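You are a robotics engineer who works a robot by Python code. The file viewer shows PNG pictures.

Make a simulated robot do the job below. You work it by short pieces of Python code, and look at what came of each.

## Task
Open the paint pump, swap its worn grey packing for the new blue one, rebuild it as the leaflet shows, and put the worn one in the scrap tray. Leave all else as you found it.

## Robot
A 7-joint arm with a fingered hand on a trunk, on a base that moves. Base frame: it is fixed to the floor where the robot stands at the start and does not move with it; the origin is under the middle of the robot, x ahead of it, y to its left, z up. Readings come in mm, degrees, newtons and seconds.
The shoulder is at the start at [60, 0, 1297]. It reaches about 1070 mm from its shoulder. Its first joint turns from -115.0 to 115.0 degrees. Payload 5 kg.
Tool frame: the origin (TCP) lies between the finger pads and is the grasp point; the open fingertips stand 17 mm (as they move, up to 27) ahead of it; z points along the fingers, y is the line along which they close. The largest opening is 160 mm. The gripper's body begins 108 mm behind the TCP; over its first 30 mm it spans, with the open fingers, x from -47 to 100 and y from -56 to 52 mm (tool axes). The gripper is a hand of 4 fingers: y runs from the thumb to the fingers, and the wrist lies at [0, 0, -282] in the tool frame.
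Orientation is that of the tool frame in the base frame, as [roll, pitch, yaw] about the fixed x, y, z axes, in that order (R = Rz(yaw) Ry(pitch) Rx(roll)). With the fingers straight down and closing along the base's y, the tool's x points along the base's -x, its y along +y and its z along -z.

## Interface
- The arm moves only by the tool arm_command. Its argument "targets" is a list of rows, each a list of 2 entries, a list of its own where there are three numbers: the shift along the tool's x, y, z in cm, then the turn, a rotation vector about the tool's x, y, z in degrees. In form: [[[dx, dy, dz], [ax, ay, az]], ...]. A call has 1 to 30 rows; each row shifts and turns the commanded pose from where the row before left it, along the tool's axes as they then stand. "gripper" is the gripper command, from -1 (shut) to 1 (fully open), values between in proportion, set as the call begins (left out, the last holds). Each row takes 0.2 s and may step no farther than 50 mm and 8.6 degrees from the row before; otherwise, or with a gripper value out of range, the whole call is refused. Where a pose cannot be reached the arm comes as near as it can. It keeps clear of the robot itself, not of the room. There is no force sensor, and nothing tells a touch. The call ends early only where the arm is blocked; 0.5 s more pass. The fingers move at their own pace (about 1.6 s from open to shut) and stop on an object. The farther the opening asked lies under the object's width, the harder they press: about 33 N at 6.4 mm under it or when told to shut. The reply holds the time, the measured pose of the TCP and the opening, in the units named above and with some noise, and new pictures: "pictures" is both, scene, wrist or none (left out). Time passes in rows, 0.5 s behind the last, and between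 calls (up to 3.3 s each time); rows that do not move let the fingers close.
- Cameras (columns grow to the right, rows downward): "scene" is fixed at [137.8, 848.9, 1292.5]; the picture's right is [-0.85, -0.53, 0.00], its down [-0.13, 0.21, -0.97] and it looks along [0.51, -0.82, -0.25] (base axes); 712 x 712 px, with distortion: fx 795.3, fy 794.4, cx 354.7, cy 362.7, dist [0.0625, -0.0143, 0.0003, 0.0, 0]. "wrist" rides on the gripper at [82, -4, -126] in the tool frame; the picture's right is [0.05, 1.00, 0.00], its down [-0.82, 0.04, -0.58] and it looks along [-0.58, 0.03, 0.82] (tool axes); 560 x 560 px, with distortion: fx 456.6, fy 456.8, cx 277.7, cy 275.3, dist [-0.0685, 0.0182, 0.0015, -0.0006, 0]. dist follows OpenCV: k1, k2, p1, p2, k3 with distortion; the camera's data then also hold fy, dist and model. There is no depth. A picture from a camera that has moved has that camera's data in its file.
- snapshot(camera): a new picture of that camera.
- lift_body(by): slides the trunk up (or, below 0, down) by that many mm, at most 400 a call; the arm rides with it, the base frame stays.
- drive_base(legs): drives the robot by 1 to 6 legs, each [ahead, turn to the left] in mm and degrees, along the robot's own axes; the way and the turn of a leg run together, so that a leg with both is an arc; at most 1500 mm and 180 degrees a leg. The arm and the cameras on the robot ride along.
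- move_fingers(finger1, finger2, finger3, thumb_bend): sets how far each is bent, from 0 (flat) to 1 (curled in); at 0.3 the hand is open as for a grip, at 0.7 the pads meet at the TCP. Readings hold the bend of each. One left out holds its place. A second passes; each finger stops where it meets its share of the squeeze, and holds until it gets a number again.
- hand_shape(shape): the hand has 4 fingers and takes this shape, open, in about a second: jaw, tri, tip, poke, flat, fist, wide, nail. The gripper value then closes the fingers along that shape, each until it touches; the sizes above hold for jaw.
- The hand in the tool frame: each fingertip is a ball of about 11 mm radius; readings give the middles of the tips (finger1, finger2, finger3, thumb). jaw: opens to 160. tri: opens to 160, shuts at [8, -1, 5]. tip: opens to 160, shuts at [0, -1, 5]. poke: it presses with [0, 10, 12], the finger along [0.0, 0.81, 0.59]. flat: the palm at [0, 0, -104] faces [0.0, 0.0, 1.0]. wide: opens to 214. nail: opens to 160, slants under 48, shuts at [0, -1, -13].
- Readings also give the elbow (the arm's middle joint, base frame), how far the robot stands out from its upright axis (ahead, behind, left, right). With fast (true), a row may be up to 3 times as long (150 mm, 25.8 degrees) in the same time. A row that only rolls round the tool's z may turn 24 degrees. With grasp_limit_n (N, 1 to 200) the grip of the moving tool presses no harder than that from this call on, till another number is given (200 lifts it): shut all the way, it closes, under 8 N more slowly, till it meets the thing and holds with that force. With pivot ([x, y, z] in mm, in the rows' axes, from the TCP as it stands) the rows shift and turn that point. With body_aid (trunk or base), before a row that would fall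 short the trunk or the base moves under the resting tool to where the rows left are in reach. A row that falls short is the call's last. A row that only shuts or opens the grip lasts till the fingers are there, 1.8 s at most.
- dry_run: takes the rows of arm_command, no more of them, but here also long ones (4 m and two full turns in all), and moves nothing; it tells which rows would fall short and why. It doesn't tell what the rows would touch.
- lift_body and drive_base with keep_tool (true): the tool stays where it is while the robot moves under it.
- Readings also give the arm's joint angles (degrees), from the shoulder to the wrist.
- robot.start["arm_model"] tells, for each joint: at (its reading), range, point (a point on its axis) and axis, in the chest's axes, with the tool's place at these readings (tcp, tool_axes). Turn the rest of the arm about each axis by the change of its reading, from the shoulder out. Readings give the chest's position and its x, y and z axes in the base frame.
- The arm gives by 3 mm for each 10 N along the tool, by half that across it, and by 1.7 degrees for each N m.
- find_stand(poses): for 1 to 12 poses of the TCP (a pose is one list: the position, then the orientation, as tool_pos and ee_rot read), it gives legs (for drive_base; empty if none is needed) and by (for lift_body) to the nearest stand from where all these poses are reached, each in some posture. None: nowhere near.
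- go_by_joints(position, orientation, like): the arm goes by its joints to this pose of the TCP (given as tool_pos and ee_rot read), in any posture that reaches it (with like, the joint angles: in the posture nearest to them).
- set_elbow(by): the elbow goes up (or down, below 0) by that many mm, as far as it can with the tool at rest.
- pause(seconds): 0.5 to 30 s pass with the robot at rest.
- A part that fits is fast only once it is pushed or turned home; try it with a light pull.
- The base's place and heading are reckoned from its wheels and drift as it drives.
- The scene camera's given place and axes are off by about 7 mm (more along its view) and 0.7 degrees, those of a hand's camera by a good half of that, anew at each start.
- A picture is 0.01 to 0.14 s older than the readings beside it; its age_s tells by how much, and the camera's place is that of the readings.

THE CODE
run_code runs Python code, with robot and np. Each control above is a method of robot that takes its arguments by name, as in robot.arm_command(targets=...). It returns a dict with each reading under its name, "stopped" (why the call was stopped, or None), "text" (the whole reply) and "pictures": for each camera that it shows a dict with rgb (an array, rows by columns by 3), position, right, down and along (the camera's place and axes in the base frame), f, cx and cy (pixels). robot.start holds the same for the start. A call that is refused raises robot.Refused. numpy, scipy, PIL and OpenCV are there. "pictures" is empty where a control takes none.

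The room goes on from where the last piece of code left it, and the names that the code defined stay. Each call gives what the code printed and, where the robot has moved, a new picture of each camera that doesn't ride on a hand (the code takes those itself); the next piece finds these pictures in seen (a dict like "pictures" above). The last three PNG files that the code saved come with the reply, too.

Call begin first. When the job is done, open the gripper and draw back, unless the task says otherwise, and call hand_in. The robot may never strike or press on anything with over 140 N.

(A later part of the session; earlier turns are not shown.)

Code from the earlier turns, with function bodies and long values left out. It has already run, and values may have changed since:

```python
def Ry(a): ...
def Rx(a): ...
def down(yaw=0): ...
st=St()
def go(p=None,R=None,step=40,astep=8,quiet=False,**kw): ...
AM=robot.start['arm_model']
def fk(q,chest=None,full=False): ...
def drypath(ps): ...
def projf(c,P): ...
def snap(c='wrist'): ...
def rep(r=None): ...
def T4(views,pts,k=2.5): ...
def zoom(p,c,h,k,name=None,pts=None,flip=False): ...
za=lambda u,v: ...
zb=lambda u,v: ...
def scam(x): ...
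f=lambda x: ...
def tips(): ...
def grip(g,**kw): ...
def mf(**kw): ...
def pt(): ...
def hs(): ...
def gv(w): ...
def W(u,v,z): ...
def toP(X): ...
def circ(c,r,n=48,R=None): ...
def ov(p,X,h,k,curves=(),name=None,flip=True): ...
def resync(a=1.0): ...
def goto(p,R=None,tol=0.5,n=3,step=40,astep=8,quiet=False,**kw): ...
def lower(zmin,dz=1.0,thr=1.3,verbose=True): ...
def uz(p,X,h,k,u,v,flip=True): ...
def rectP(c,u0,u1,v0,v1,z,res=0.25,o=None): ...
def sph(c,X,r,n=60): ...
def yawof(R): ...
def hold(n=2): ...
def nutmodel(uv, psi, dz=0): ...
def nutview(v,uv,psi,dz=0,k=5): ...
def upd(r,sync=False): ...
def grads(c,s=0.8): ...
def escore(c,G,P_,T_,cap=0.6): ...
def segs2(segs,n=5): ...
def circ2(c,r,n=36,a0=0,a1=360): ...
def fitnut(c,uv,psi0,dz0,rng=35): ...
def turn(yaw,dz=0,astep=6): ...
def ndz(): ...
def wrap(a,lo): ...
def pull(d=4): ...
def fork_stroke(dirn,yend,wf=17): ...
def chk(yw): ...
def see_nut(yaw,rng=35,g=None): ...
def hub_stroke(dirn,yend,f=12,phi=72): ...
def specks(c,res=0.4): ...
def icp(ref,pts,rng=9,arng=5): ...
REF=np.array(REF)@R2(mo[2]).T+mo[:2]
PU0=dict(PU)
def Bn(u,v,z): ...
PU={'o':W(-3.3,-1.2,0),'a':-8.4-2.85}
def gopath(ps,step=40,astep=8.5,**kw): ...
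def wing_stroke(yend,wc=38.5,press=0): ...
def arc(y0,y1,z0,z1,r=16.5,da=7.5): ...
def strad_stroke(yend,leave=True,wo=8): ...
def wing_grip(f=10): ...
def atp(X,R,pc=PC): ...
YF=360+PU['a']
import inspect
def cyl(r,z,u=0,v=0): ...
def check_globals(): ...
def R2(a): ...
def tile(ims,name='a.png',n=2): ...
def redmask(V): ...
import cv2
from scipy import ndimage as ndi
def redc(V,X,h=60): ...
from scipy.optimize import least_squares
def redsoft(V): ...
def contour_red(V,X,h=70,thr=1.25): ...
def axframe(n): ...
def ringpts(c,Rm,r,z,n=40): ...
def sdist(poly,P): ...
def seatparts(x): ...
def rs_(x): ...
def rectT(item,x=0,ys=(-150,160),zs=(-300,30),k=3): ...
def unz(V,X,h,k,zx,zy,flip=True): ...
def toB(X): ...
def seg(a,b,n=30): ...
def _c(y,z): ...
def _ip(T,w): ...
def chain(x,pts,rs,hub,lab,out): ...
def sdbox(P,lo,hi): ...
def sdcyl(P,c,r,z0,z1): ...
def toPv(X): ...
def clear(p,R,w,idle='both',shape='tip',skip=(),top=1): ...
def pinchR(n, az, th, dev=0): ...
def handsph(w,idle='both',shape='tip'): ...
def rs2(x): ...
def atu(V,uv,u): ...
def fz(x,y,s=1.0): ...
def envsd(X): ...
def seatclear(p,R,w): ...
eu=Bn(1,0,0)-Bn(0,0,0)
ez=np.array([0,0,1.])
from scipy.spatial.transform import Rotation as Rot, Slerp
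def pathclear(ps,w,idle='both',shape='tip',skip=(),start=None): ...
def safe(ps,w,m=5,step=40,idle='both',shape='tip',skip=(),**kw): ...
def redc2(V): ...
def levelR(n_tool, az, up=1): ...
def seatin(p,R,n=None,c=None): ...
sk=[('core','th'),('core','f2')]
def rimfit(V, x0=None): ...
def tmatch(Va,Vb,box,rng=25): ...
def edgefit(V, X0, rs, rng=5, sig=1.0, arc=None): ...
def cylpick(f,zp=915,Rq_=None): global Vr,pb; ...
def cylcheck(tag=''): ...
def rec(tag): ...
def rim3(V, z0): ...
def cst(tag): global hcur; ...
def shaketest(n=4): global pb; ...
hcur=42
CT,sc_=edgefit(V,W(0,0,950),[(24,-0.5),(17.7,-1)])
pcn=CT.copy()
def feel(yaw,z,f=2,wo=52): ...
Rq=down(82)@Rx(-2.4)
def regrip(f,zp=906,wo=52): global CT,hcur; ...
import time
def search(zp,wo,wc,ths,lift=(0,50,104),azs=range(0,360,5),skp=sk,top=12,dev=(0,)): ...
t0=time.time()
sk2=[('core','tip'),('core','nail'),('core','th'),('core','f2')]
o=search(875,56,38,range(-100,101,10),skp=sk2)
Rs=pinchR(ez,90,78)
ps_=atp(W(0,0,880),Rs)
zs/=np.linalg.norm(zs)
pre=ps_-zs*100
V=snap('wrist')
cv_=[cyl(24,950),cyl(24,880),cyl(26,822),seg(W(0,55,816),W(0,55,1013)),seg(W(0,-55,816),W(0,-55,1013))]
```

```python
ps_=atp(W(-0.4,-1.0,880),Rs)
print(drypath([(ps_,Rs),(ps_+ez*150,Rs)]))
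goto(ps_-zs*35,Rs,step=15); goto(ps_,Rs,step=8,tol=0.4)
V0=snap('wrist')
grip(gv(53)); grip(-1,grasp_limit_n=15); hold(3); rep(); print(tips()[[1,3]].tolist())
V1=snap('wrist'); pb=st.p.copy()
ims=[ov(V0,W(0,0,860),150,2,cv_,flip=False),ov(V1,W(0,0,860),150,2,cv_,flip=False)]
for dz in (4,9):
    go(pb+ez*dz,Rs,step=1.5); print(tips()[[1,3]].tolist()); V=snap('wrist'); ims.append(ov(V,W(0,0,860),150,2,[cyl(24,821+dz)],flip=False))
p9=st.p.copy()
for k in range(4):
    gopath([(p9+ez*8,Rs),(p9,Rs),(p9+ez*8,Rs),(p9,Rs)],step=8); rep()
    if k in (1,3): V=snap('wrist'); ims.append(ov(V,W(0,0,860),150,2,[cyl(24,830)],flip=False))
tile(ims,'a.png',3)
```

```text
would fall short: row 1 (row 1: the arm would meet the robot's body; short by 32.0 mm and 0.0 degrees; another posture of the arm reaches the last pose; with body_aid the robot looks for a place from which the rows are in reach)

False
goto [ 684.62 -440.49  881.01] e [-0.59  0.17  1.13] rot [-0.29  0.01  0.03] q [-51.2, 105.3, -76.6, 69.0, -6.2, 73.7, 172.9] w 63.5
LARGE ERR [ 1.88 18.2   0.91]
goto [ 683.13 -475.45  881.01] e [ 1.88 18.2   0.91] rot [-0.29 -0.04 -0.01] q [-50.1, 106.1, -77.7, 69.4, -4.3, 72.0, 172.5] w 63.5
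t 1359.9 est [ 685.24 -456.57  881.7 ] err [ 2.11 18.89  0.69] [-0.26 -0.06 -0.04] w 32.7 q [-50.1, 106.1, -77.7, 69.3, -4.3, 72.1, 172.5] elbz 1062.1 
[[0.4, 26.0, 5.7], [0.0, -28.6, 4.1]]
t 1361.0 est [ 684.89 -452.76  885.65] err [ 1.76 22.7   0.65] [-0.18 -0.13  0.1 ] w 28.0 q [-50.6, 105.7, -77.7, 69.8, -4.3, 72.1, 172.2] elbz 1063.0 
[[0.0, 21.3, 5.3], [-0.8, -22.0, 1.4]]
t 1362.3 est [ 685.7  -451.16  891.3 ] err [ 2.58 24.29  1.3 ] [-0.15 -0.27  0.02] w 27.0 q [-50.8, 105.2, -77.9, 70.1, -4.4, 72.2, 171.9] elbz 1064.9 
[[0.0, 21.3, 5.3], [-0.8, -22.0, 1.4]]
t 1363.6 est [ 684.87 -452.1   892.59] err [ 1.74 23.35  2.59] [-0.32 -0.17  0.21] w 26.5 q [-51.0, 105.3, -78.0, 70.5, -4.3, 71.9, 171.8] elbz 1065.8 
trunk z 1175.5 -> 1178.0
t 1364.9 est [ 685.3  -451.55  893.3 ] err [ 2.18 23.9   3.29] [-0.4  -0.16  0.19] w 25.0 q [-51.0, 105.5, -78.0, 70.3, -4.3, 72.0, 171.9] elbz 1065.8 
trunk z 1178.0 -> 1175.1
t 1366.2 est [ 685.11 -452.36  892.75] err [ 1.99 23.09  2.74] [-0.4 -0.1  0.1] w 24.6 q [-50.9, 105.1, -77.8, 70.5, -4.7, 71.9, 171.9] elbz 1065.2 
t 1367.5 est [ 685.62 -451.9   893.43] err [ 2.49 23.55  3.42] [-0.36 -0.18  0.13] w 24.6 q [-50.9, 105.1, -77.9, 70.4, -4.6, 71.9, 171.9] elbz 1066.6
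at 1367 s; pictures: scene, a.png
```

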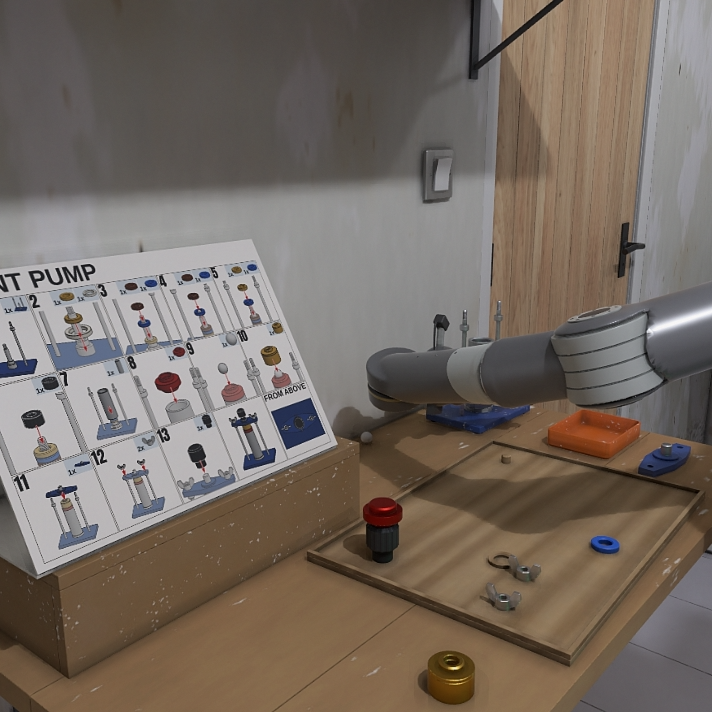

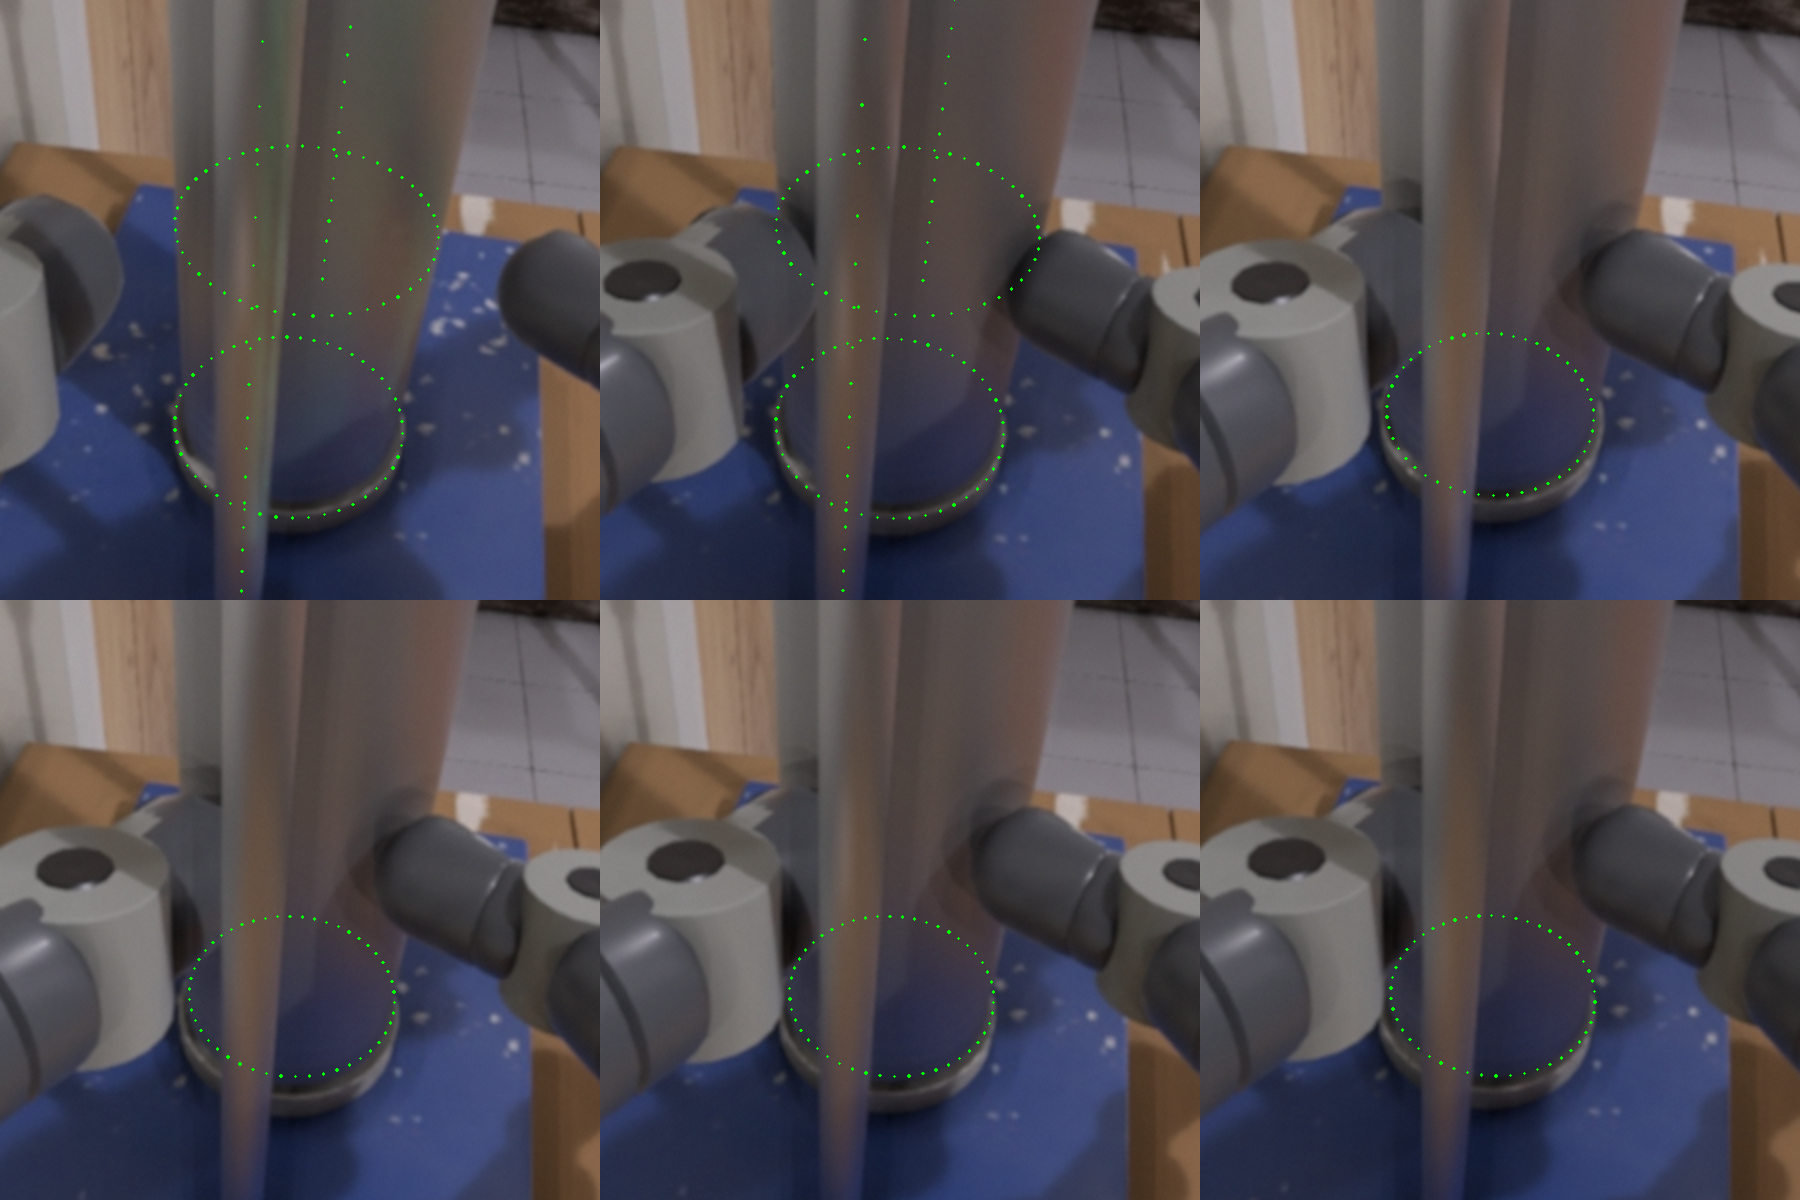

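```python
print(st.last['stopped']); resync(1.0)
go(st.p-ez*10,Rs,step=2.5)
grip(gv(66)); hold(1); resync(1.0)
go(st.p-zs*75,Rs,step=15)
V=snap('wrist'); print('icp',icp(REF,specks(V),6,4))
ov(V,W(0,30,860),270,2,cv_,'a.png',flip=False)
print(AM if isinstance(AM,dict) and len(str(AM))<3000 else str(AM)[:3000])
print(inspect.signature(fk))
```

```text
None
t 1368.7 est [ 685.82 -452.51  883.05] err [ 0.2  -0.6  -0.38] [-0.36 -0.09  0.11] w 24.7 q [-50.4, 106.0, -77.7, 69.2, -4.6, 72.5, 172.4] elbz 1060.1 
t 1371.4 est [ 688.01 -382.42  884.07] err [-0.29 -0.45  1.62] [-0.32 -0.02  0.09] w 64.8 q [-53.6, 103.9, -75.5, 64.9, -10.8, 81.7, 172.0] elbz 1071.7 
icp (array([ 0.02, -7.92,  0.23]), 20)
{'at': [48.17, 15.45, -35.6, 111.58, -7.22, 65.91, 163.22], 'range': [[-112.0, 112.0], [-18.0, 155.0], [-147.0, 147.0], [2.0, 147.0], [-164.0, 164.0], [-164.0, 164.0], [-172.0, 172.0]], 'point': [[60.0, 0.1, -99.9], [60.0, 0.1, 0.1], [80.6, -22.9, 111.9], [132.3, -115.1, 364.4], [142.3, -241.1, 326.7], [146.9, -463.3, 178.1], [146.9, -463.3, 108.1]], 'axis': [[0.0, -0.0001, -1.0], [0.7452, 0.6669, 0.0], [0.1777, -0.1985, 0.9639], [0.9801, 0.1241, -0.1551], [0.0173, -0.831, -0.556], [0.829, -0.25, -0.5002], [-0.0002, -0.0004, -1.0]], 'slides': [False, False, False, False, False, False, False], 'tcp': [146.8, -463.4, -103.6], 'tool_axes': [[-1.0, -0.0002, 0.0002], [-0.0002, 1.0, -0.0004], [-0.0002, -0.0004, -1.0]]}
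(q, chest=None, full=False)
at 1371 s; pictures: scene, a.png
```

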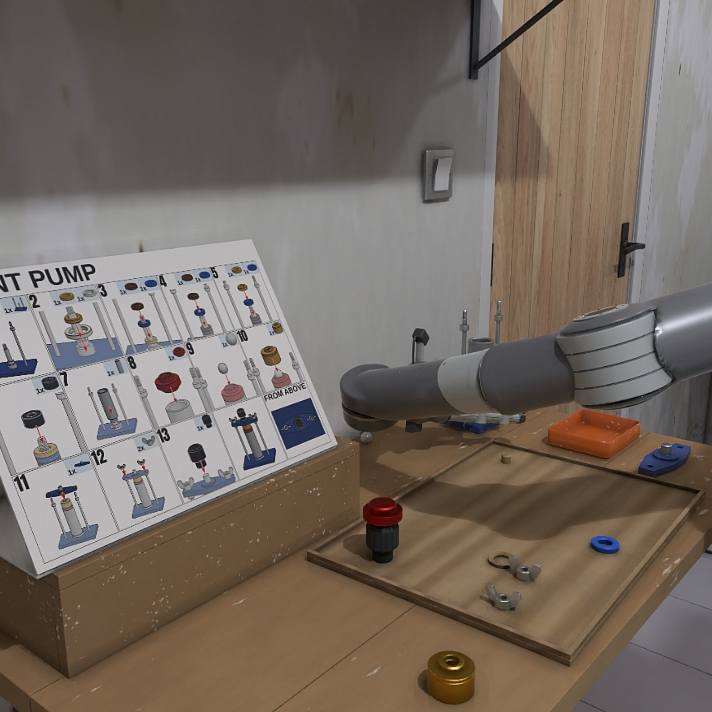

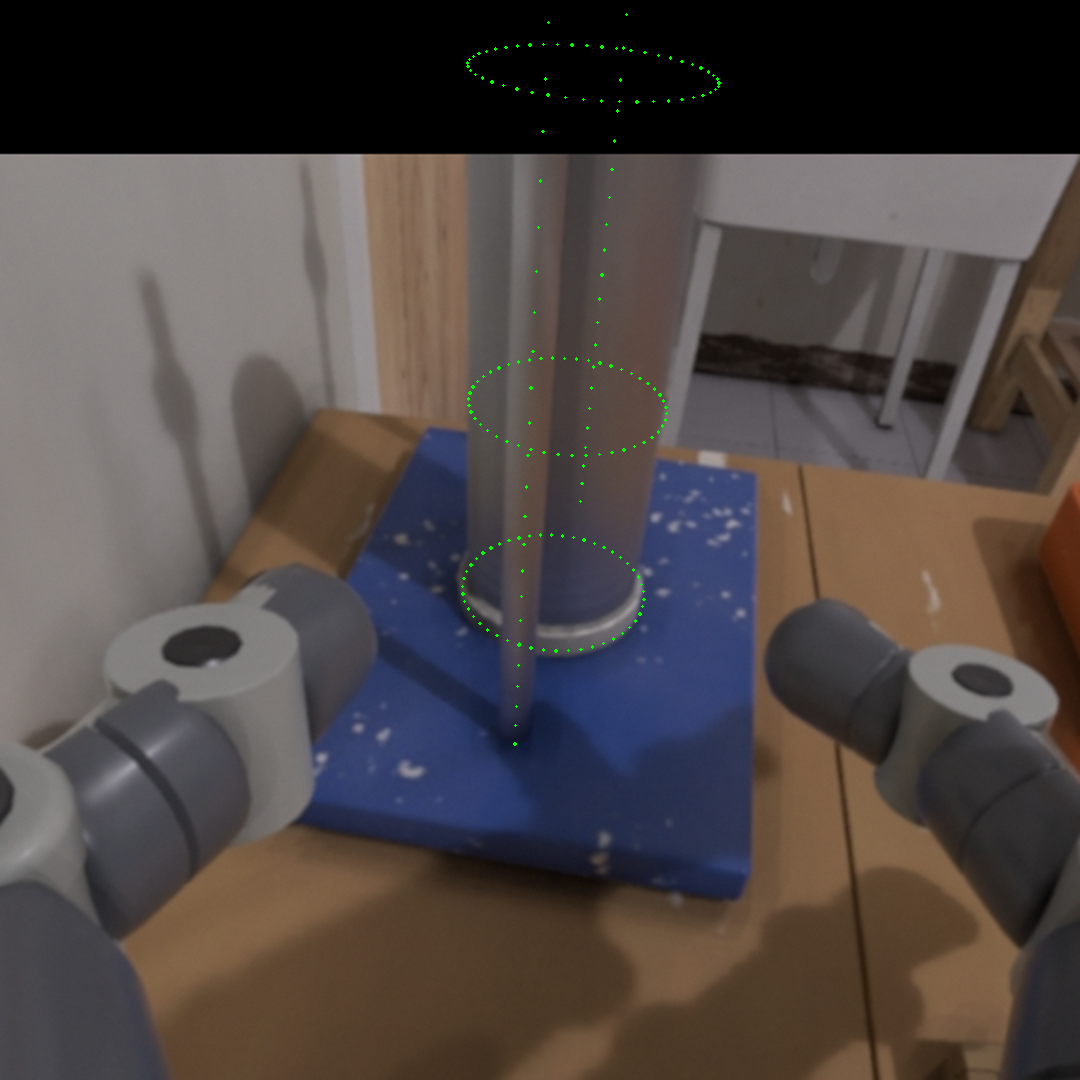

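```python
q=np.array(st.last['joint angles'] if not isinstance(st.last['joint angles'],dict) else list(st.last['joint angles'].values()),float); print(q)
o=fk(q); print(type(o),[np.round(x,1) for x in o][:2]); 
try:
    o=fk(q,full=True); print(len(o),[np.round(x,0) for x in o])
except Exception as e: print(e)
QR=np.array(AM['range'])
def ik(p,R,q0,q3=None):
    def r_(q):
        o=fk(q); e=Rot.from_matrix(R.T@o[1]).as_rotvec()
        return np.r_[o[0]-p,e*300,(q[2]-(q0[2] if q3 is None else q3))*0.5]
    s=least_squares(r_,np.clip(q0,QR[:,0]+.1,QR[:,1]-.1),bounds=(QR[:,0],QR[:,1])); return s.x,np.linalg.norm(s.fun[:6])
for q3 in (-40,-20,0,20,40):
    for q0 in ([-10,55,q3,75,-80,90,-120],[-10,55,q3,75,100,-90,60]):
        x,e=ik(ps_,Rs,np.array(q0,float)); print(q3,x.round(),round(e,1))
```

```text
[-53.6 103.9 -75.5  64.9 -10.8  81.7 172. ]
<class 'tuple'> [array([ 688.9, -381.6,  884.7]), array([[-0. , -1. , -0. ],
       [-0.2,  0. , -1. ],
       [ 1. ,  0. , -0.2]])]
3 [array([ 689., -382.,  885.]), array([[-0., -1., -0.],
       [-0.,  0., -1.],
       [ 1.,  0., -0.]]), array([[  57., -258., 1075.],
       [  58., -258., 1175.],
       [ 134., -176., 1148.],
       [ 340.,  -11., 1073.],
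       [ 464.,  -16., 1028.],
       [ 700., -106.,  942.],
       [ 697., -174.,  927.]])]
-40 [ -35.   83.  -40.   71.  -59.   75. -160.] 0.0
-40 [-35.  83. -40.  71. 164. -75.  63.] 0.0
-20 [ -24.   77.  -20.   71.  -84.   87. -155.] 0.0
-20 [-24.  77. -20.  71. 147. -87.  76.] 0.0
0 [ -12.   75.   -0.   71. -109.  102. -157.] 0.0
0 [ -12.   75.    0.   71.  135. -102.   87.] 0.0
20 [   1.   77.   20.   71. -134.  119. -164.] 0.0
20 [   1.   77.   20.   71.  126. -119.   96.] 0.0
40 [   7.   80.   32.   71. -151.  130. -172.] 0.9
40 [  12.   83.   40.   71.  121. -139.  106.] 0.0
at 1371 s; pictures: none, as the robot has not moved
```

```python
resync(1.0)
safe([(st.p+ez*100,Rs),(W(-80,170,1080),down(90)@Ry(25)),(Bn(-200,150,1100),down(120))],66,m=10,step=30)
resync(1.0)
safe([(Bn(-220,100,1100),down(200)),(Bn(-220,60,1100),down(280)),(Bn(-200,20,1100),down(YF))],66,m=15,step=30)
resync(1.0); grip(gv(110))
goto(W(-50,0,1045),down(YF))
Va=snap('wrist'); print('icp',icp(REF,specks(Va),8,4))
ov(Va,W(0,0,900),200,2,[cyl(24,950),cyl(8,986.5,0,55),cyl(8,986.5,0,-55),cyl(4,1013,0,55),cyl(4,1013,0,-55)],'a.png'); print(PU)
```

```text
[(33.3, 'rodL', 'th_tip'), (33.3, 'rodL', 'th_tip'), (96.2, 'wall', 'th_hub')]
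every row is in reach

trunk z 1175.2 -> 1177.5
t 1375.1 est [ 513.5  -300.23 1099.7 ] err [ 0.78  0.23 -0.3 ] [-0.12 -0.23  0.37] w 64.8 q [-64.6, 26.4, -77.0, 112.2, 7.5, 75.7, 97.6] elbz 1515.9 
[(156.4, 'rodL', 'idle+30_tip'), (121.9, 'rodL', 'idle_nail'), (123.1, 'rodL', 'idle_nail')]
every row is in reach

t 1381.2 est [ 491.57 -429.01 1098.53] err [-2.16  0.06 -1.47] [-0.2  -0.26  0.5 ] w 64.8 q [-18.4, 12.7, -37.2, 110.9, -10.2, 69.2, -127.6] elbz 1546.9 
goto [ 635.67 -469.54 1045.  ] e [0.36 0.35 0.4 ] rot [-0.18 -0.09  0.29] q [-8.2, 37.7, -32.0, 83.7, -0.4, 76.0, -134.4] w 109.2
icp (array([ 0.85, -2.13,  0.25]), 46)
{'o': array([ 684.71, -479.29,    0.  ]), 'a': -11.25}
at 1384 s; pictures: scene, a.png
```

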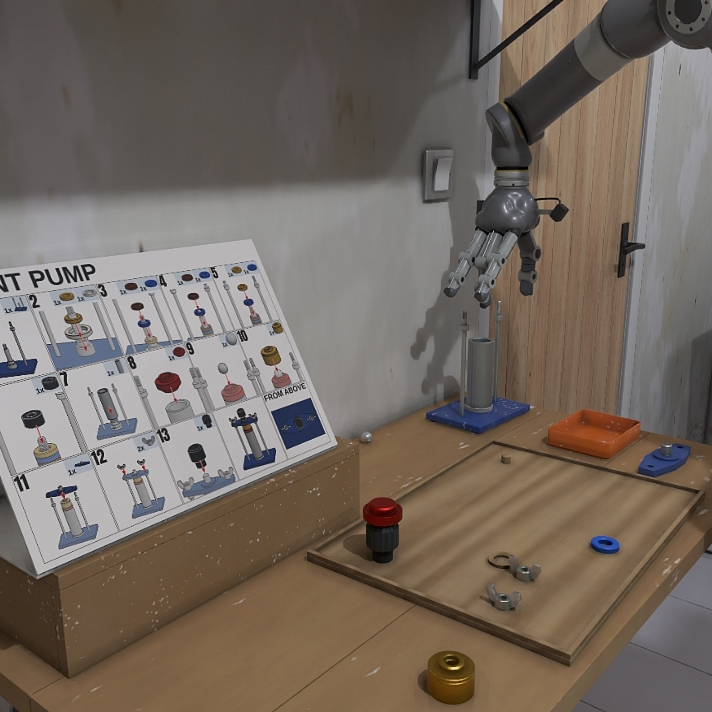

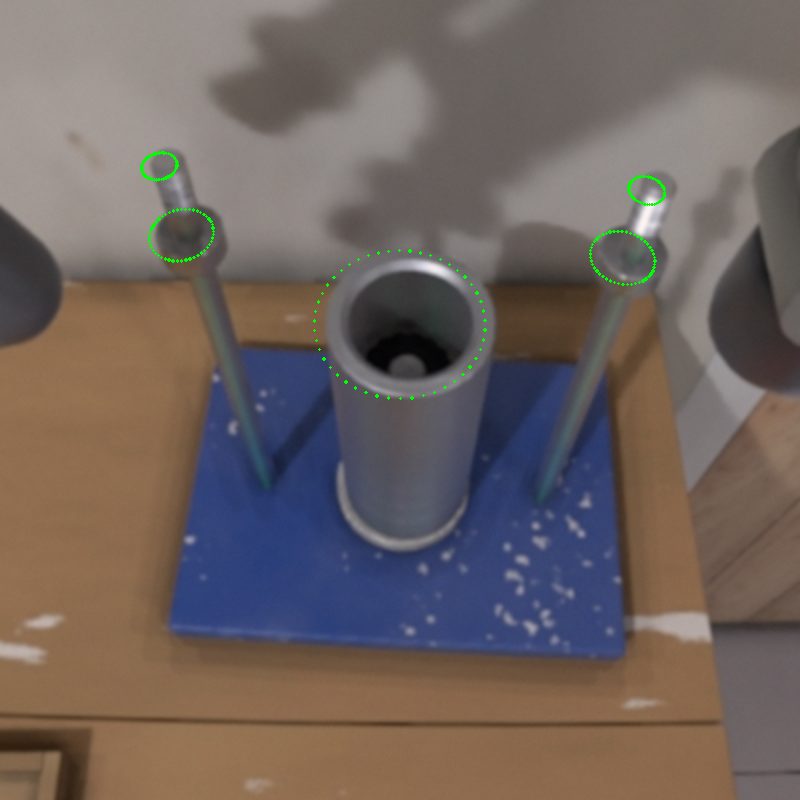

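```python
def shiftPU(d):
    o=W(d[0],d[1],0); PU['o']=o; PU['a']=PU['a']+d[2]; print(PU)
shiftPU((0.7,-1.9,0.25))
CT,_=edgefit(Va,W(0,0,950),[(24,-0.5),(17.7,-1)]); print(toP(CT))
_upd1=upd
def upd(r,*a,**k):
    o=_upd1(r,*a,**k)
    if r.get('stopped'): raise RuntimeError('stopped: '+str(r['stopped']))
    if 'short' in r.get('text','')[:400]: print('TEXT',r['text'][:300])
    return o
def qnow():
    j=st.last['joint angles']; return np.array(list(j.values()) if isinstance(j,dict) else j,float)
def ikpath(ps,q0=None,start=None):
    q=qnow() if q0 is None else q0; pp,RR=(st.p,st.R) if start is None else start
    for p_,R_ in ps:
        sl=Slerp([0,1],Rot.from_matrix([RR,R_])); mx=0; lo=q.copy(); hi=q.copy()
        for t in np.linspace(0,1,7)[1:]:
            q,e=ik(pp+(p_-pp)*t,sl(t).as_matrix(),q); mx=max(mx,e); lo=np.minimum(lo,q); hi=np.maximum(hi,q)
        print(q.round(),'err',round(mx,1),'q7',lo[6].round(),hi[6].round()); pp,RR=p_,R_
    return q
Rs=pinchR(ez,90,78); ps_=atp(W(0,0,880),Rs); pre=ps_-zs*100
Rmid=Rot.from_rotvec(-eu*np.radians(50)).as_matrix()@down(YF+10)
print(Rmid[:,2])
ps=[(W(-130,110,1080),down(YF)),(W(-130,130,1060),Rmid),(W(-100,120,1020),Rs),(pre+ez*90,Rs),(pre,Rs)]
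print(pathclear(ps,66)); ikpath(ps); print(drypath(ps+[(ps_,Rs),(ps_+ez*150,Rs)]))
```

```text
{'o': array([ 685.03, -481.29,    0.  ]), 'a': -11.0}
[ -0.4  -1.1 950. ]
[-0.11 -0.76 -0.64]
[(40.1, 'rodL', 'idle-30_tip'), (92.4, 'leaflet', 'wrist'), (38.6, 'leaflet', 'wrist'), (34.1, 'rodL', 'th_nail'), (35.6, 'bench', 'box')]
[ -23.   23.  -32.  100.   -6.   71. -119.] err 0.0 q7 -134.0 -119.0
[-45.  39. -32.  96. -53.  82. -88.] err 0.0 q7 -119.0 -88.0
[ -48.   59.  -32.   91.  -72.   91. -161.] err 0.0 q7 -161.0 -88.0
[ -39.   71.  -32.   72.  -71.   91. -167.] err 0.0 q7 -167.0 -161.0
[ -38.   82.  -32.   64.  -66.   91. -164.] err 0.0 q7 -167.0 -164.0
every row is in reach

True
at 1384 s; pictures: scene
```

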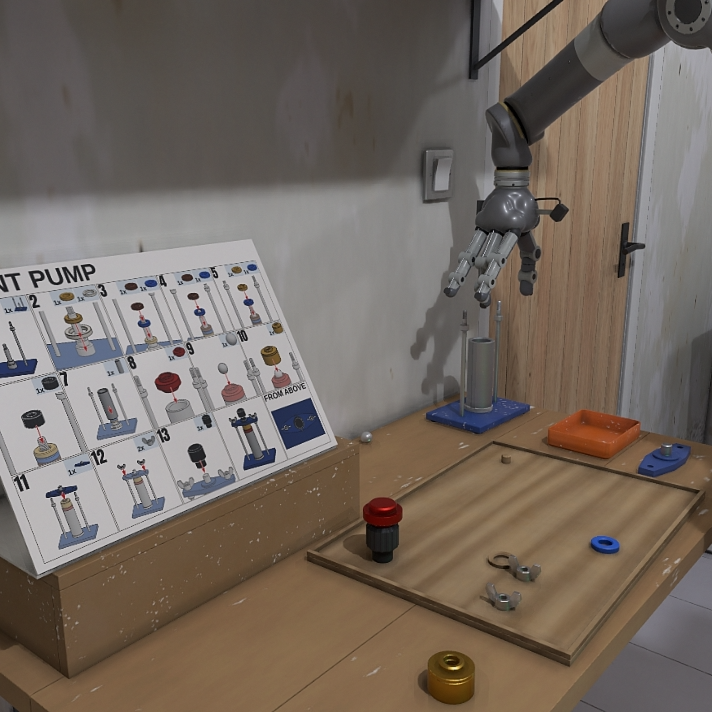

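```python
grip(gv(64))
safe(ps,64,m=15,step=30); resync(1.0); goto(pre,Rs)
ps_=atp(W(-0.3,-0.8,880),Rs)
assert drypath([(ps_,Rs),(ps_+ez*150,Rs)])
goto(ps_-zs*35,Rs,step=15); goto(ps_,Rs,step=8,tol=0.4)
V0=snap('wrist')
cv_=[cyl(24,880),cyl(26,822),seg(W(0,55,816),W(0,55,1013))]
tile([ov(V0,W(0,0,860),220,2,cv_,flip=False),ov(snap('scene'),W(0,0,900),110,4,[],flip=False)],'a.png',2)
```

```text
[(40.1, 'rodL', 'idle-30_tip'), (92.4, 'leaflet', 'wrist'), (38.6, 'leaflet', 'wrist'), (33.8, 'rodL', 'th_nail'), (35.6, 'bench', 'box')]
every row is in reach

t 1392.4 est [ 686.72 -377.7   879.95] err [-1.59 -1.06 -1.06] [-0.5  -0.16  0.1 ] w 64.0 q [-38.6, 83.1, -33.3, 64.3, -65.1, 89.9, -164.0] elbz 1190.8 
goto [ 688.31 -376.64  881.01] e [-0.3   0.01 -0.41] rot [-0.33 -0.2   0.2 ] q [-38.5, 83.1, -33.3, 63.9, -65.1, 90.1, -164.3] w 64.0
every row is in reach

goto [ 685.08 -442.31  881.01] e [ 0.16 -0.36  0.22] rot [-0.27 -0.19  0.18] q [-34.5, 81.7, -34.0, 68.6, -65.8, 82.2, -159.6] w 64.0
goto [ 683.58 -477.28  881.01] e [-1.09 -0.96 -0.06] rot [-0.36 -0.13  0.1 ] q [-32.2, 81.3, -34.5, 70.5, -66.4, 78.4, -157.4] w 64.0
at 1399 s; pictures: scene, a.png
```

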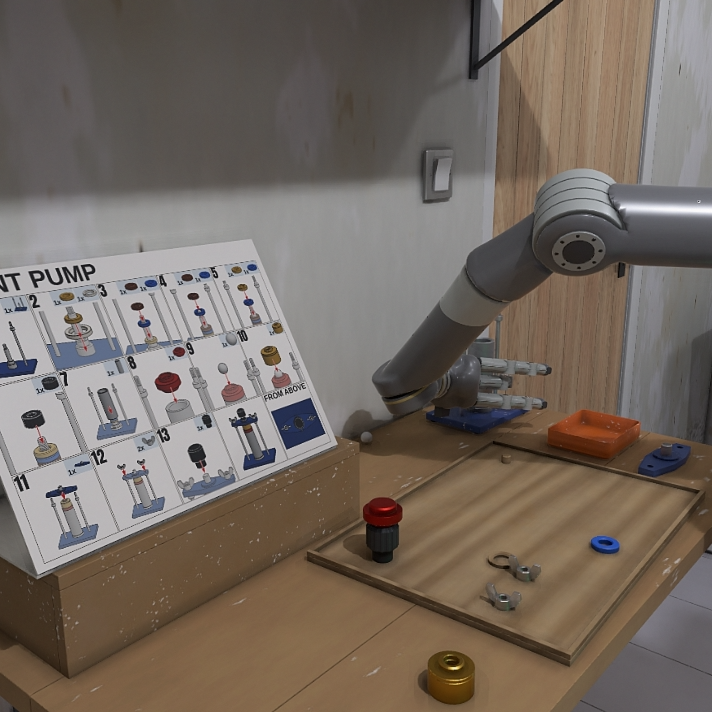

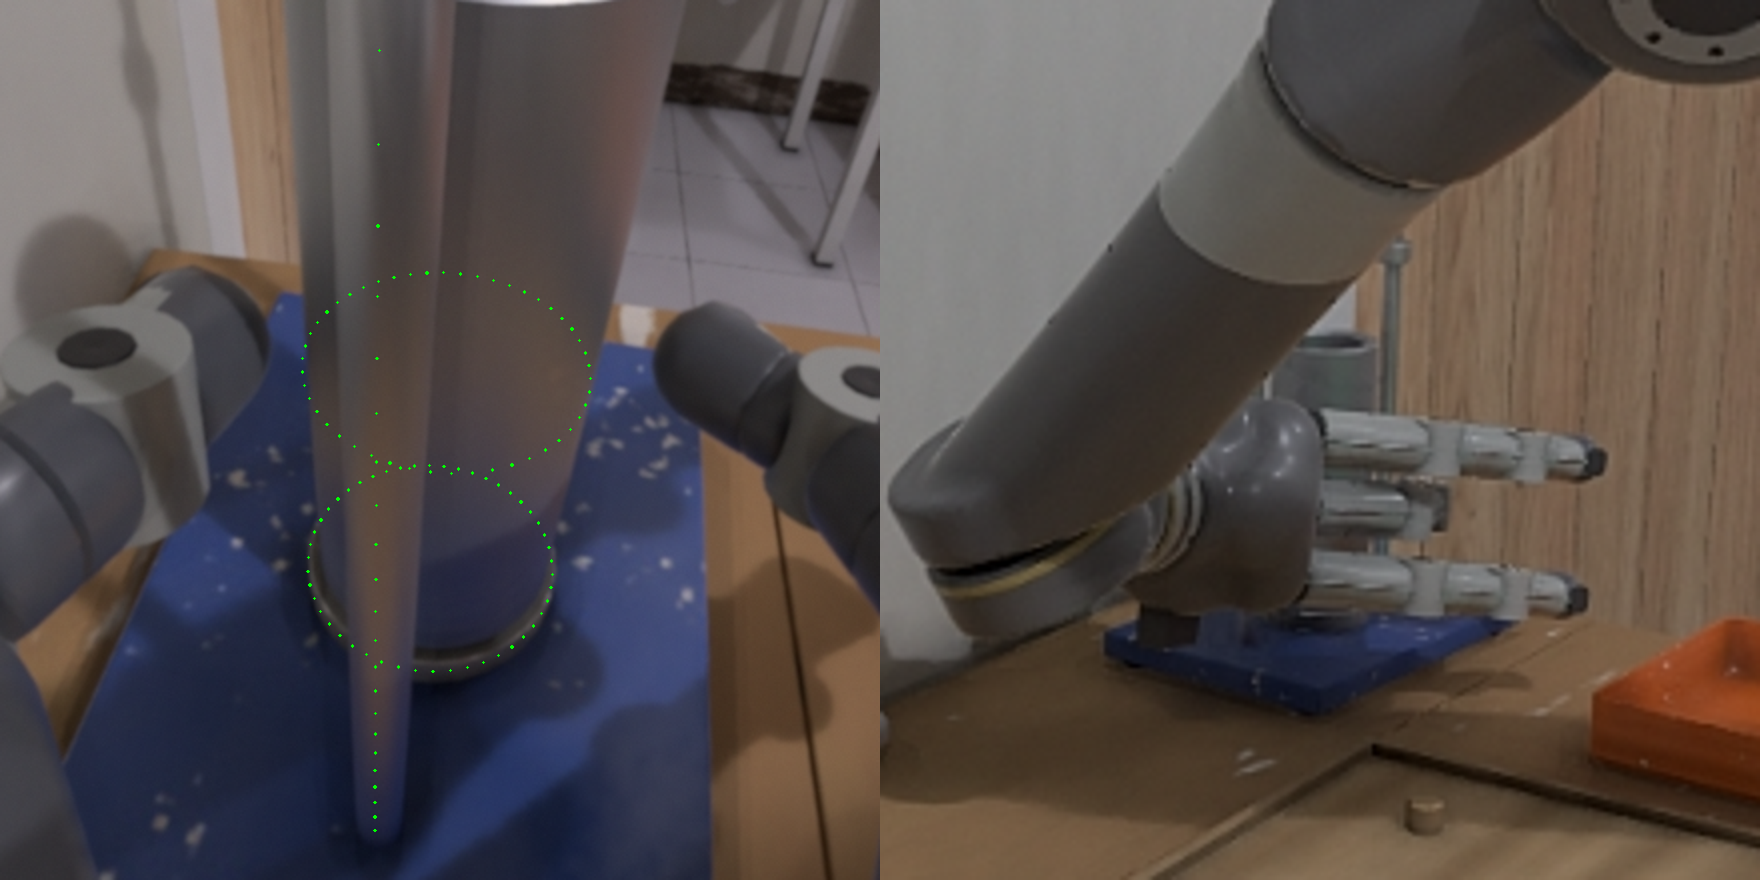

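```python
go(st.p-Rs[:,1]*1.7,Rs)
grip(gv(53)); grip(-1,grasp_limit_n=15); hold(3); rep(); print(tips()[[1,3]].tolist())
V1=snap('wrist'); pb=st.p.copy(); Vside=V1
def sv(V,cv=()): return ov(V,st.e+st.eR@np.array([12,0,0.]),230,1,cv,flip=False)
ims=[sv(V1)]
for dz in (4,9):
    go(pb+ez*dz,Rs,step=1.5); print(tips()[[1,3]].tolist()); V=snap('wrist'); ims.append(sv(V,[cyl(24,821+dz)]))
p9=st.p.copy()
for k in range(4):
    gopath([(p9+ez*8,Rs),(p9,Rs),(p9+ez*8,Rs),(p9,Rs)],step=8); rep()
    if k in (0,3): V=snap('wrist'); ims.append(sv(V,[cyl(24,830)]))
robot.pause(seconds=3); hold(1); rep(); V=snap('wrist'); ims.append(sv(V,[cyl(24,830)]))
tile(ims,'a.png',3)
```

```text
t 1399.5 est [ 684.87 -477.49  881.1 ] err [-0.41 -0.14  0.11] [-0.28 -0.21  0.16] w 64.0 q [-32.1, 81.4, -34.5, 70.0, -66.4, 78.5, -157.6] elbz 1202.2 
t 1402.7 est [ 685.21 -477.37  880.67] err [-0.07 -0.02 -0.32] [-0.29 -0.21  0.19] w 41.8 q [-32.1, 81.5, -34.5, 69.9, -66.4, 78.5, -157.6] elbz 1202.2 
[[0.5, 30.0, 6.1], [-0.8, -33.5, 3.8]]
t 1403.8 est [ 685.07 -477.65  884.65] err [-0.21 -0.3  -0.34] [-0.24 -0.19  0.13] w 41.8 q [-32.2, 81.0, -34.6, 70.3, -66.4, 78.5, -157.8] elbz 1205.6 
[[0.5, 30.0, 6.1], [-0.8, -33.5, 3.8]]
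t 1404.8 est [ 685.41 -476.58  888.76] err [ 0.13  0.77 -1.23] [-0.26 -0.16  0.18] w 41.8 q [-32.4, 80.5, -34.7, 70.7, -66.5, 78.5, -158.0] elbz 1206.7 
[[0.5, 30.0, 6.1], [-0.8, -33.5, 3.8]]
t 1406.1 est [ 684.32 -477.04  889.44] err [-0.96  0.31 -0.55] [-0.31 -0.2   0.16] w 38.0 q [-32.4, 80.4, -34.7, 70.9, -66.5, 78.5, -157.9] elbz 1209.2 
t 1407.3 est [ 685.86 -466.12  891.4 ] err [ 0.58 11.22  1.41] [-0.33 -0.31  0.44] w 32.9 q [-33.1, 80.2, -34.5, 70.8, -66.5, 79.2, -158.2] elbz 1210.5 
t 1408.6 est [ 686.92 -471.76  891.17] err [1.64 5.59 1.18] [-0.4  -0.32  0.36] w 22.5 q [-32.7, 80.4, -34.6, 70.5, -66.6, 79.0, -158.2] elbz 1208.9 
t 1409.9 est [ 686.08 -472.61  892.04] err [0.8  4.74 2.05] [-0.32 -0.29  0.3 ] w 21.4 q [-32.7, 80.2, -34.6, 70.8, -66.6, 78.8, -158.1] elbz 1211.0 
t 1413.2 est [ 686.86 -472.37  891.7 ] err [1.58 4.98 1.7 ] [-0.29 -0.33  0.38] w 21.5 q [-32.7, 80.2, -34.6, 70.8, -66.6, 78.7, -158.0] elbz 1211.0
at 1413 s; pictures: scene, a.png
```

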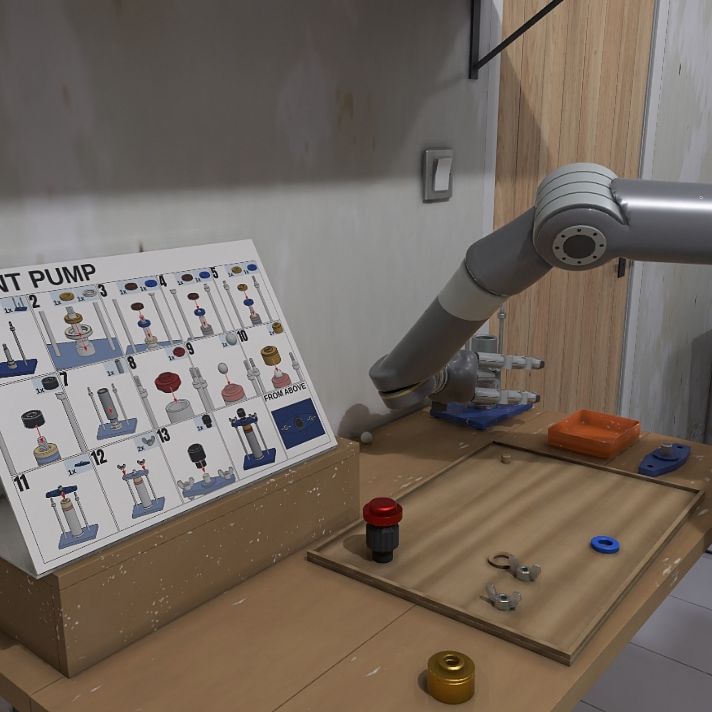

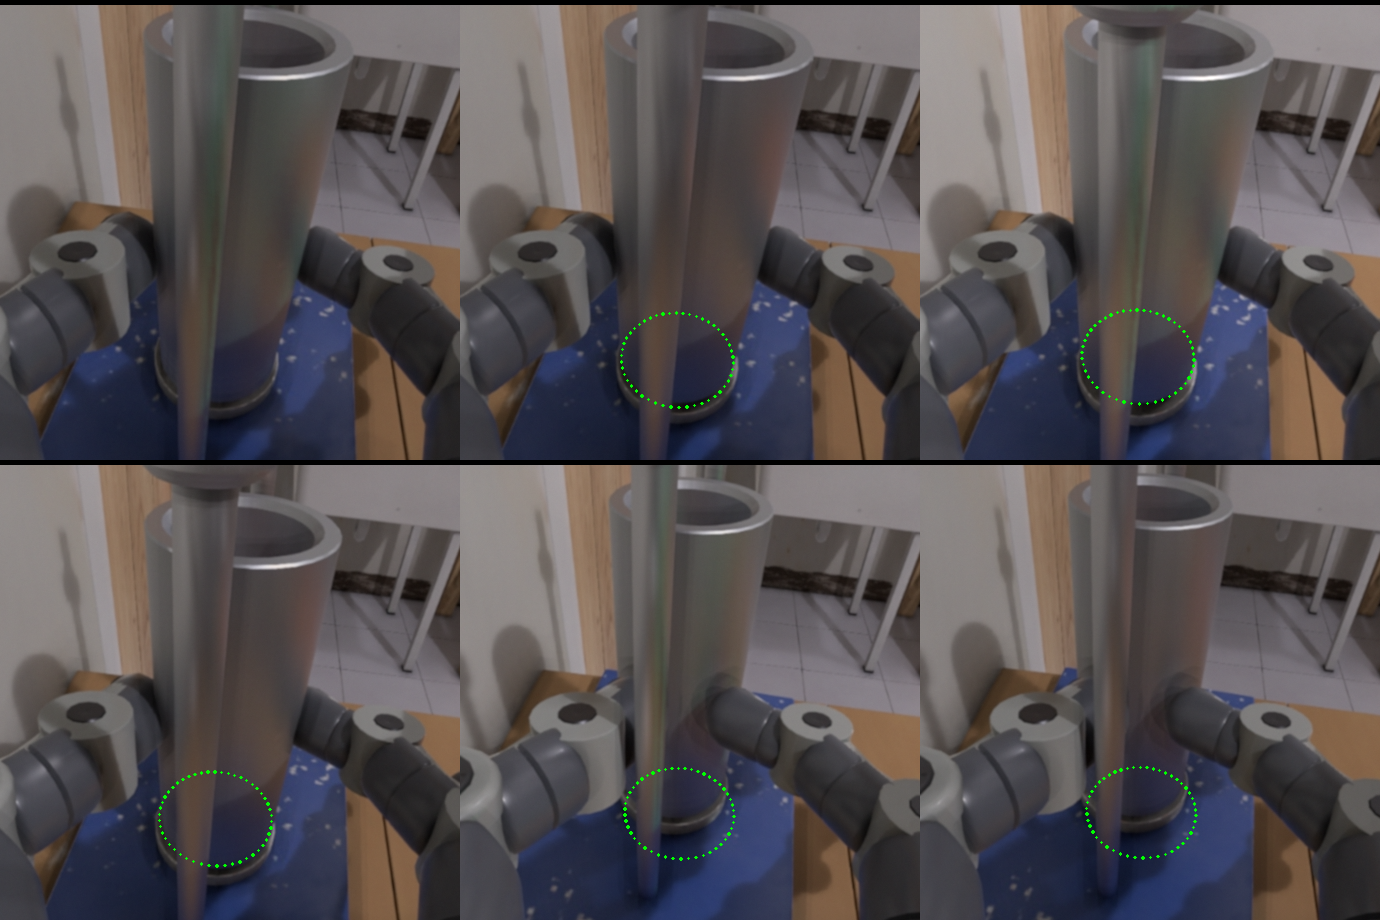

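```python
grip(gv(66)); hold(1); rep(); resync(1.0)
go(st.p-zs*75,Rs,step=15)
V=snap('wrist')
ov(V,W(0,30,860),270,2,cv_,'a.png',flip=False)
```

```text
t 1414.5 est [ 684.86 -476.79  889.83] err [-0.42  0.56 -0.16] [-0.26 -0.21  0.18] w 65.6 q [-32.4, 80.3, -34.6, 70.9, -66.6, 78.5, -157.9] elbz 1210.0 
t 1416.0 est [ 687.92 -401.62  889.86] err [-0.15  0.24  0.03] [-0.26 -0.2   0.12] w 65.7 q [-37.2, 81.3, -33.5, 66.8, -65.7, 86.9, -162.6] elbz 1205.2
at 1416 s; pictures: scene, a.png
```

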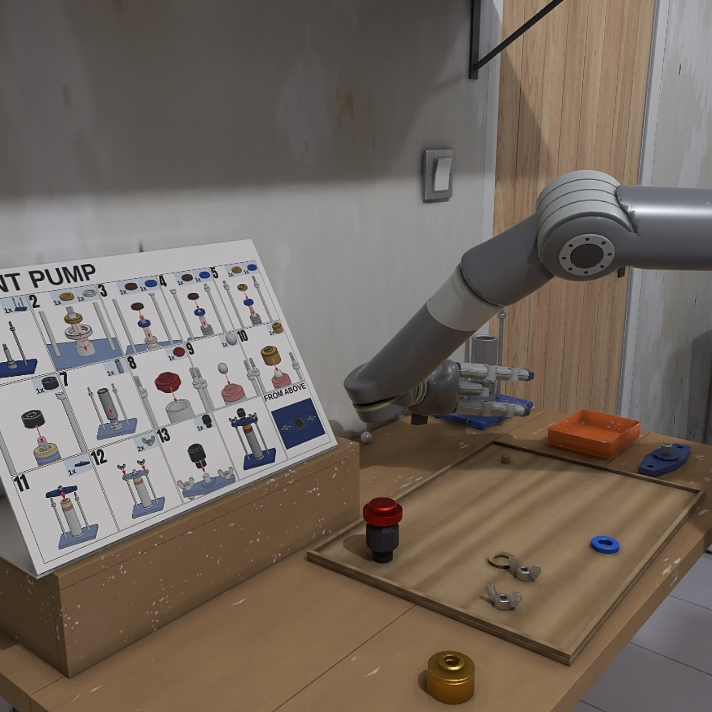

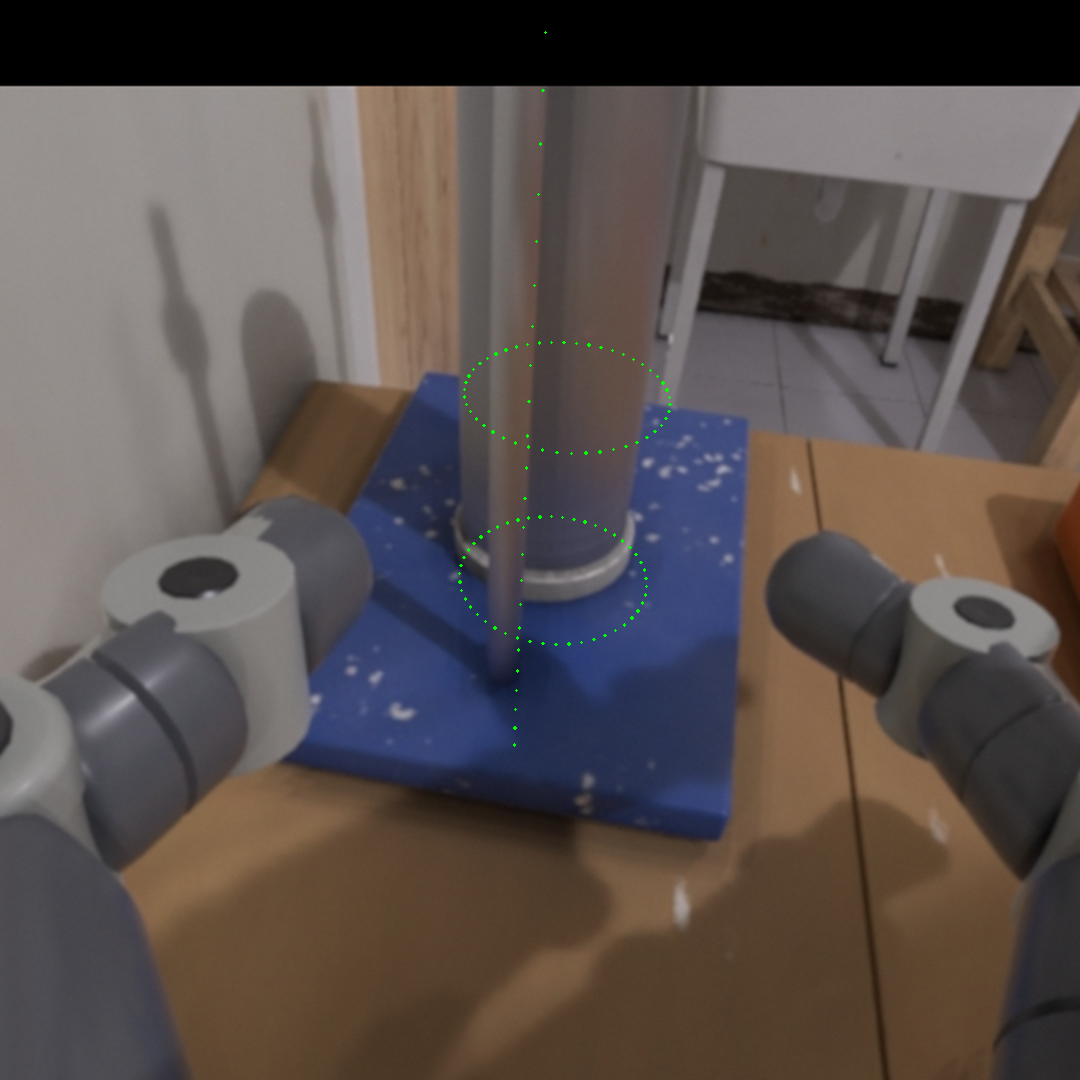

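```python
def platefit(V,guess=(0,0,0),rng=(6,8,2)):
    g=cv2.GaussianBlur(V['rgb'].astype(np.float32),(0,0),1.0); bl=g[...,2]/(g[...,0]+g[...,2]+10)
    E=[]
    for s in np.linspace(-0.9,0.9,25):
        E+=[(60,85*s,1,0),(-60,85*s,-1,0),(60*s,85,0,1),(60*s,-85,0,-1)]
    E=np.array(E,float); cam=toP(np.array(V['position']))
    def pts(x,off):
        Rr=R2(x[2]); P=(E[:,:2]+E[:,2:]*off)@Rr.T+x[:2]
        facing=((cam[:2]-P)*(E[:,2:]@Rr.T)).sum(1)>0; z=np.where(facing,804,816)
        o=W(0,0,0); return o+P[:,:1]*(W(1,0,0)-o)+P[:,1:]*(W(0,1,0)-o)+z[:,None]*ez
    def sc(x):
        f=lambda q:ndi.map_coordinates(bl,[q[:,1],q[:,0]],order=1,cval=0.5)
        return np.clip(f(projf(V,pts(x,-0.9)))-f(projf(V,pts(x,0.9))),0,0.3).mean()
    best=np.array(guess,float)
    for stp in (1,0.3,0.1):
        G=[np.linspace(-r,r,9)*stp for r in rng]
        best=max(((sc(best+np.array([a,b,c])),a,b,c) for a in G[0] for b in G[1] for c in G[2]))[1:]+best
    return best,sc(best),pts(best,0)
x,s,P=platefit(V,(3,-20,0)); print(x,s)
ov(V,W(0,0,830),200,2,[P],'a.png',flip=False)
print(toP(PU0['o']) if isinstance(PU0,dict) else PU0)
```

```text
[  6.45 -21.    -0.55] 0.09974149
[2.95 3.85 0.  ]
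at 1416 s; pictures: a.png
```

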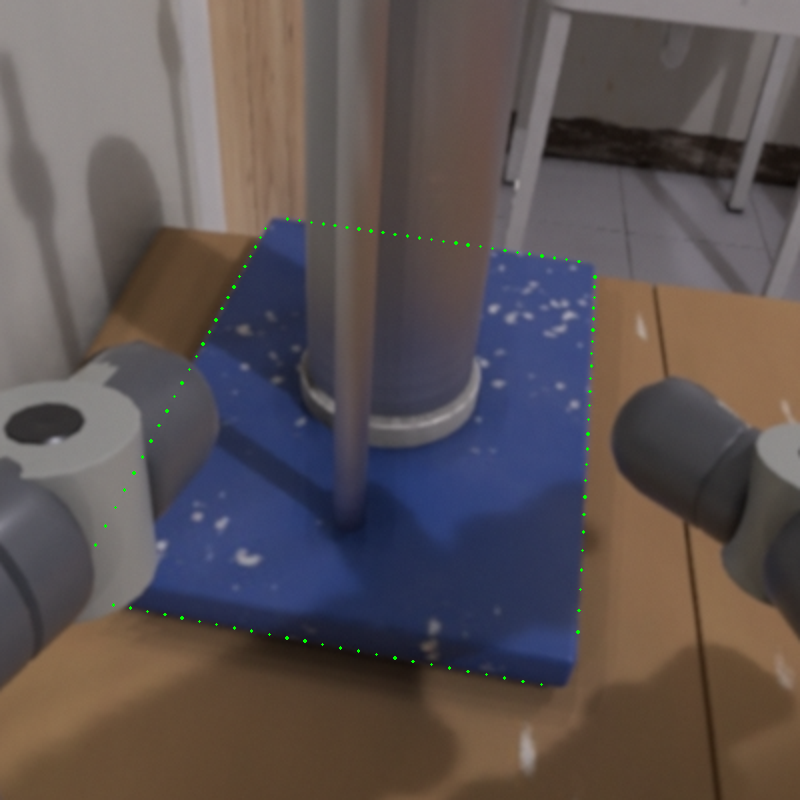

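```python
tgt0=PU0['o'].copy()
shiftPU((6.45,-21,-0.55))
rod=W(0,55,865); Rs2=pinchR(ez,88,78,-3)
pr=atp(rod+zs*3,Rs2,np.array([0,-1.2,4.8]))
print(clear(pr,Rs2,40,skip=[('rodL','th'),('rodL','f2')],top=3)); assert drypath([(pr,Rs2)])
grip(gv(40))
goto(pr-zs*30,Rs2,step=15); goto(pr,Rs2,step=8)
grip(-1,grasp_limit_n=25); hold(2); rep()
V0=snap('wrist')
d=(tgt0-PU['o'])+W(-1.5,1.5,0)-W(0,0,0); print(d)
p0=st.p.copy()
go(p0+d*0.5,Rs2,step=2); V1=snap('wrist'); print(platefit(V1,(-2,8,0))[:2])
tile([V0['rgb'],V1['rgb']],'a.png',2)
```

```text
{'o': array([ 687.35, -503.14,    0.  ]), 'a': -11.55}
[(19.8, 'bench', 'box'), (20.7, 'core', 'f2_nail'), (22.5, 'wall', 'th_hub')]
every row is in reach

goto [ 698.74 -417.5   866.06] e [-0.15 -0.83 -0.07] rot [-0.   -0.12  0.11] q [-33.0, 86.5, -33.4, 57.7, -65.3, 91.3, -169.6] w 39.3
goto [ 697.46 -447.48  866.06] e [-0.71 -0.05 -0.29] rot [-0.02 -0.16  0.12] q [-31.2, 85.9, -33.6, 59.7, -65.5, 87.8, -167.5] w 39.3
t 1425.5 est [ 697.54 -449.23  865.01] err [ 0.08 -1.75 -1.05] [-0.09 -0.16  0.14] w 2.3 q [-31.1, 86.0, -33.7, 59.6, -65.5, 87.7, -167.5] elbz 1173.7 
[ 0.14 26.83  0.  ]
t 1427.3 est [ 696.26 -443.53  865.4 ] err [-1.27 -9.47 -0.66] [-0.24 -0.09 -0.08] w 1.7 q [-31.5, 86.2, -33.7, 59.2, -65.6, 88.8, -168.0] elbz 1168.8 
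(array([-1.25,  3.4 ,  0.85]), np.float32(0.09006054))
at 1427 s; pictures: scene, a.png
```

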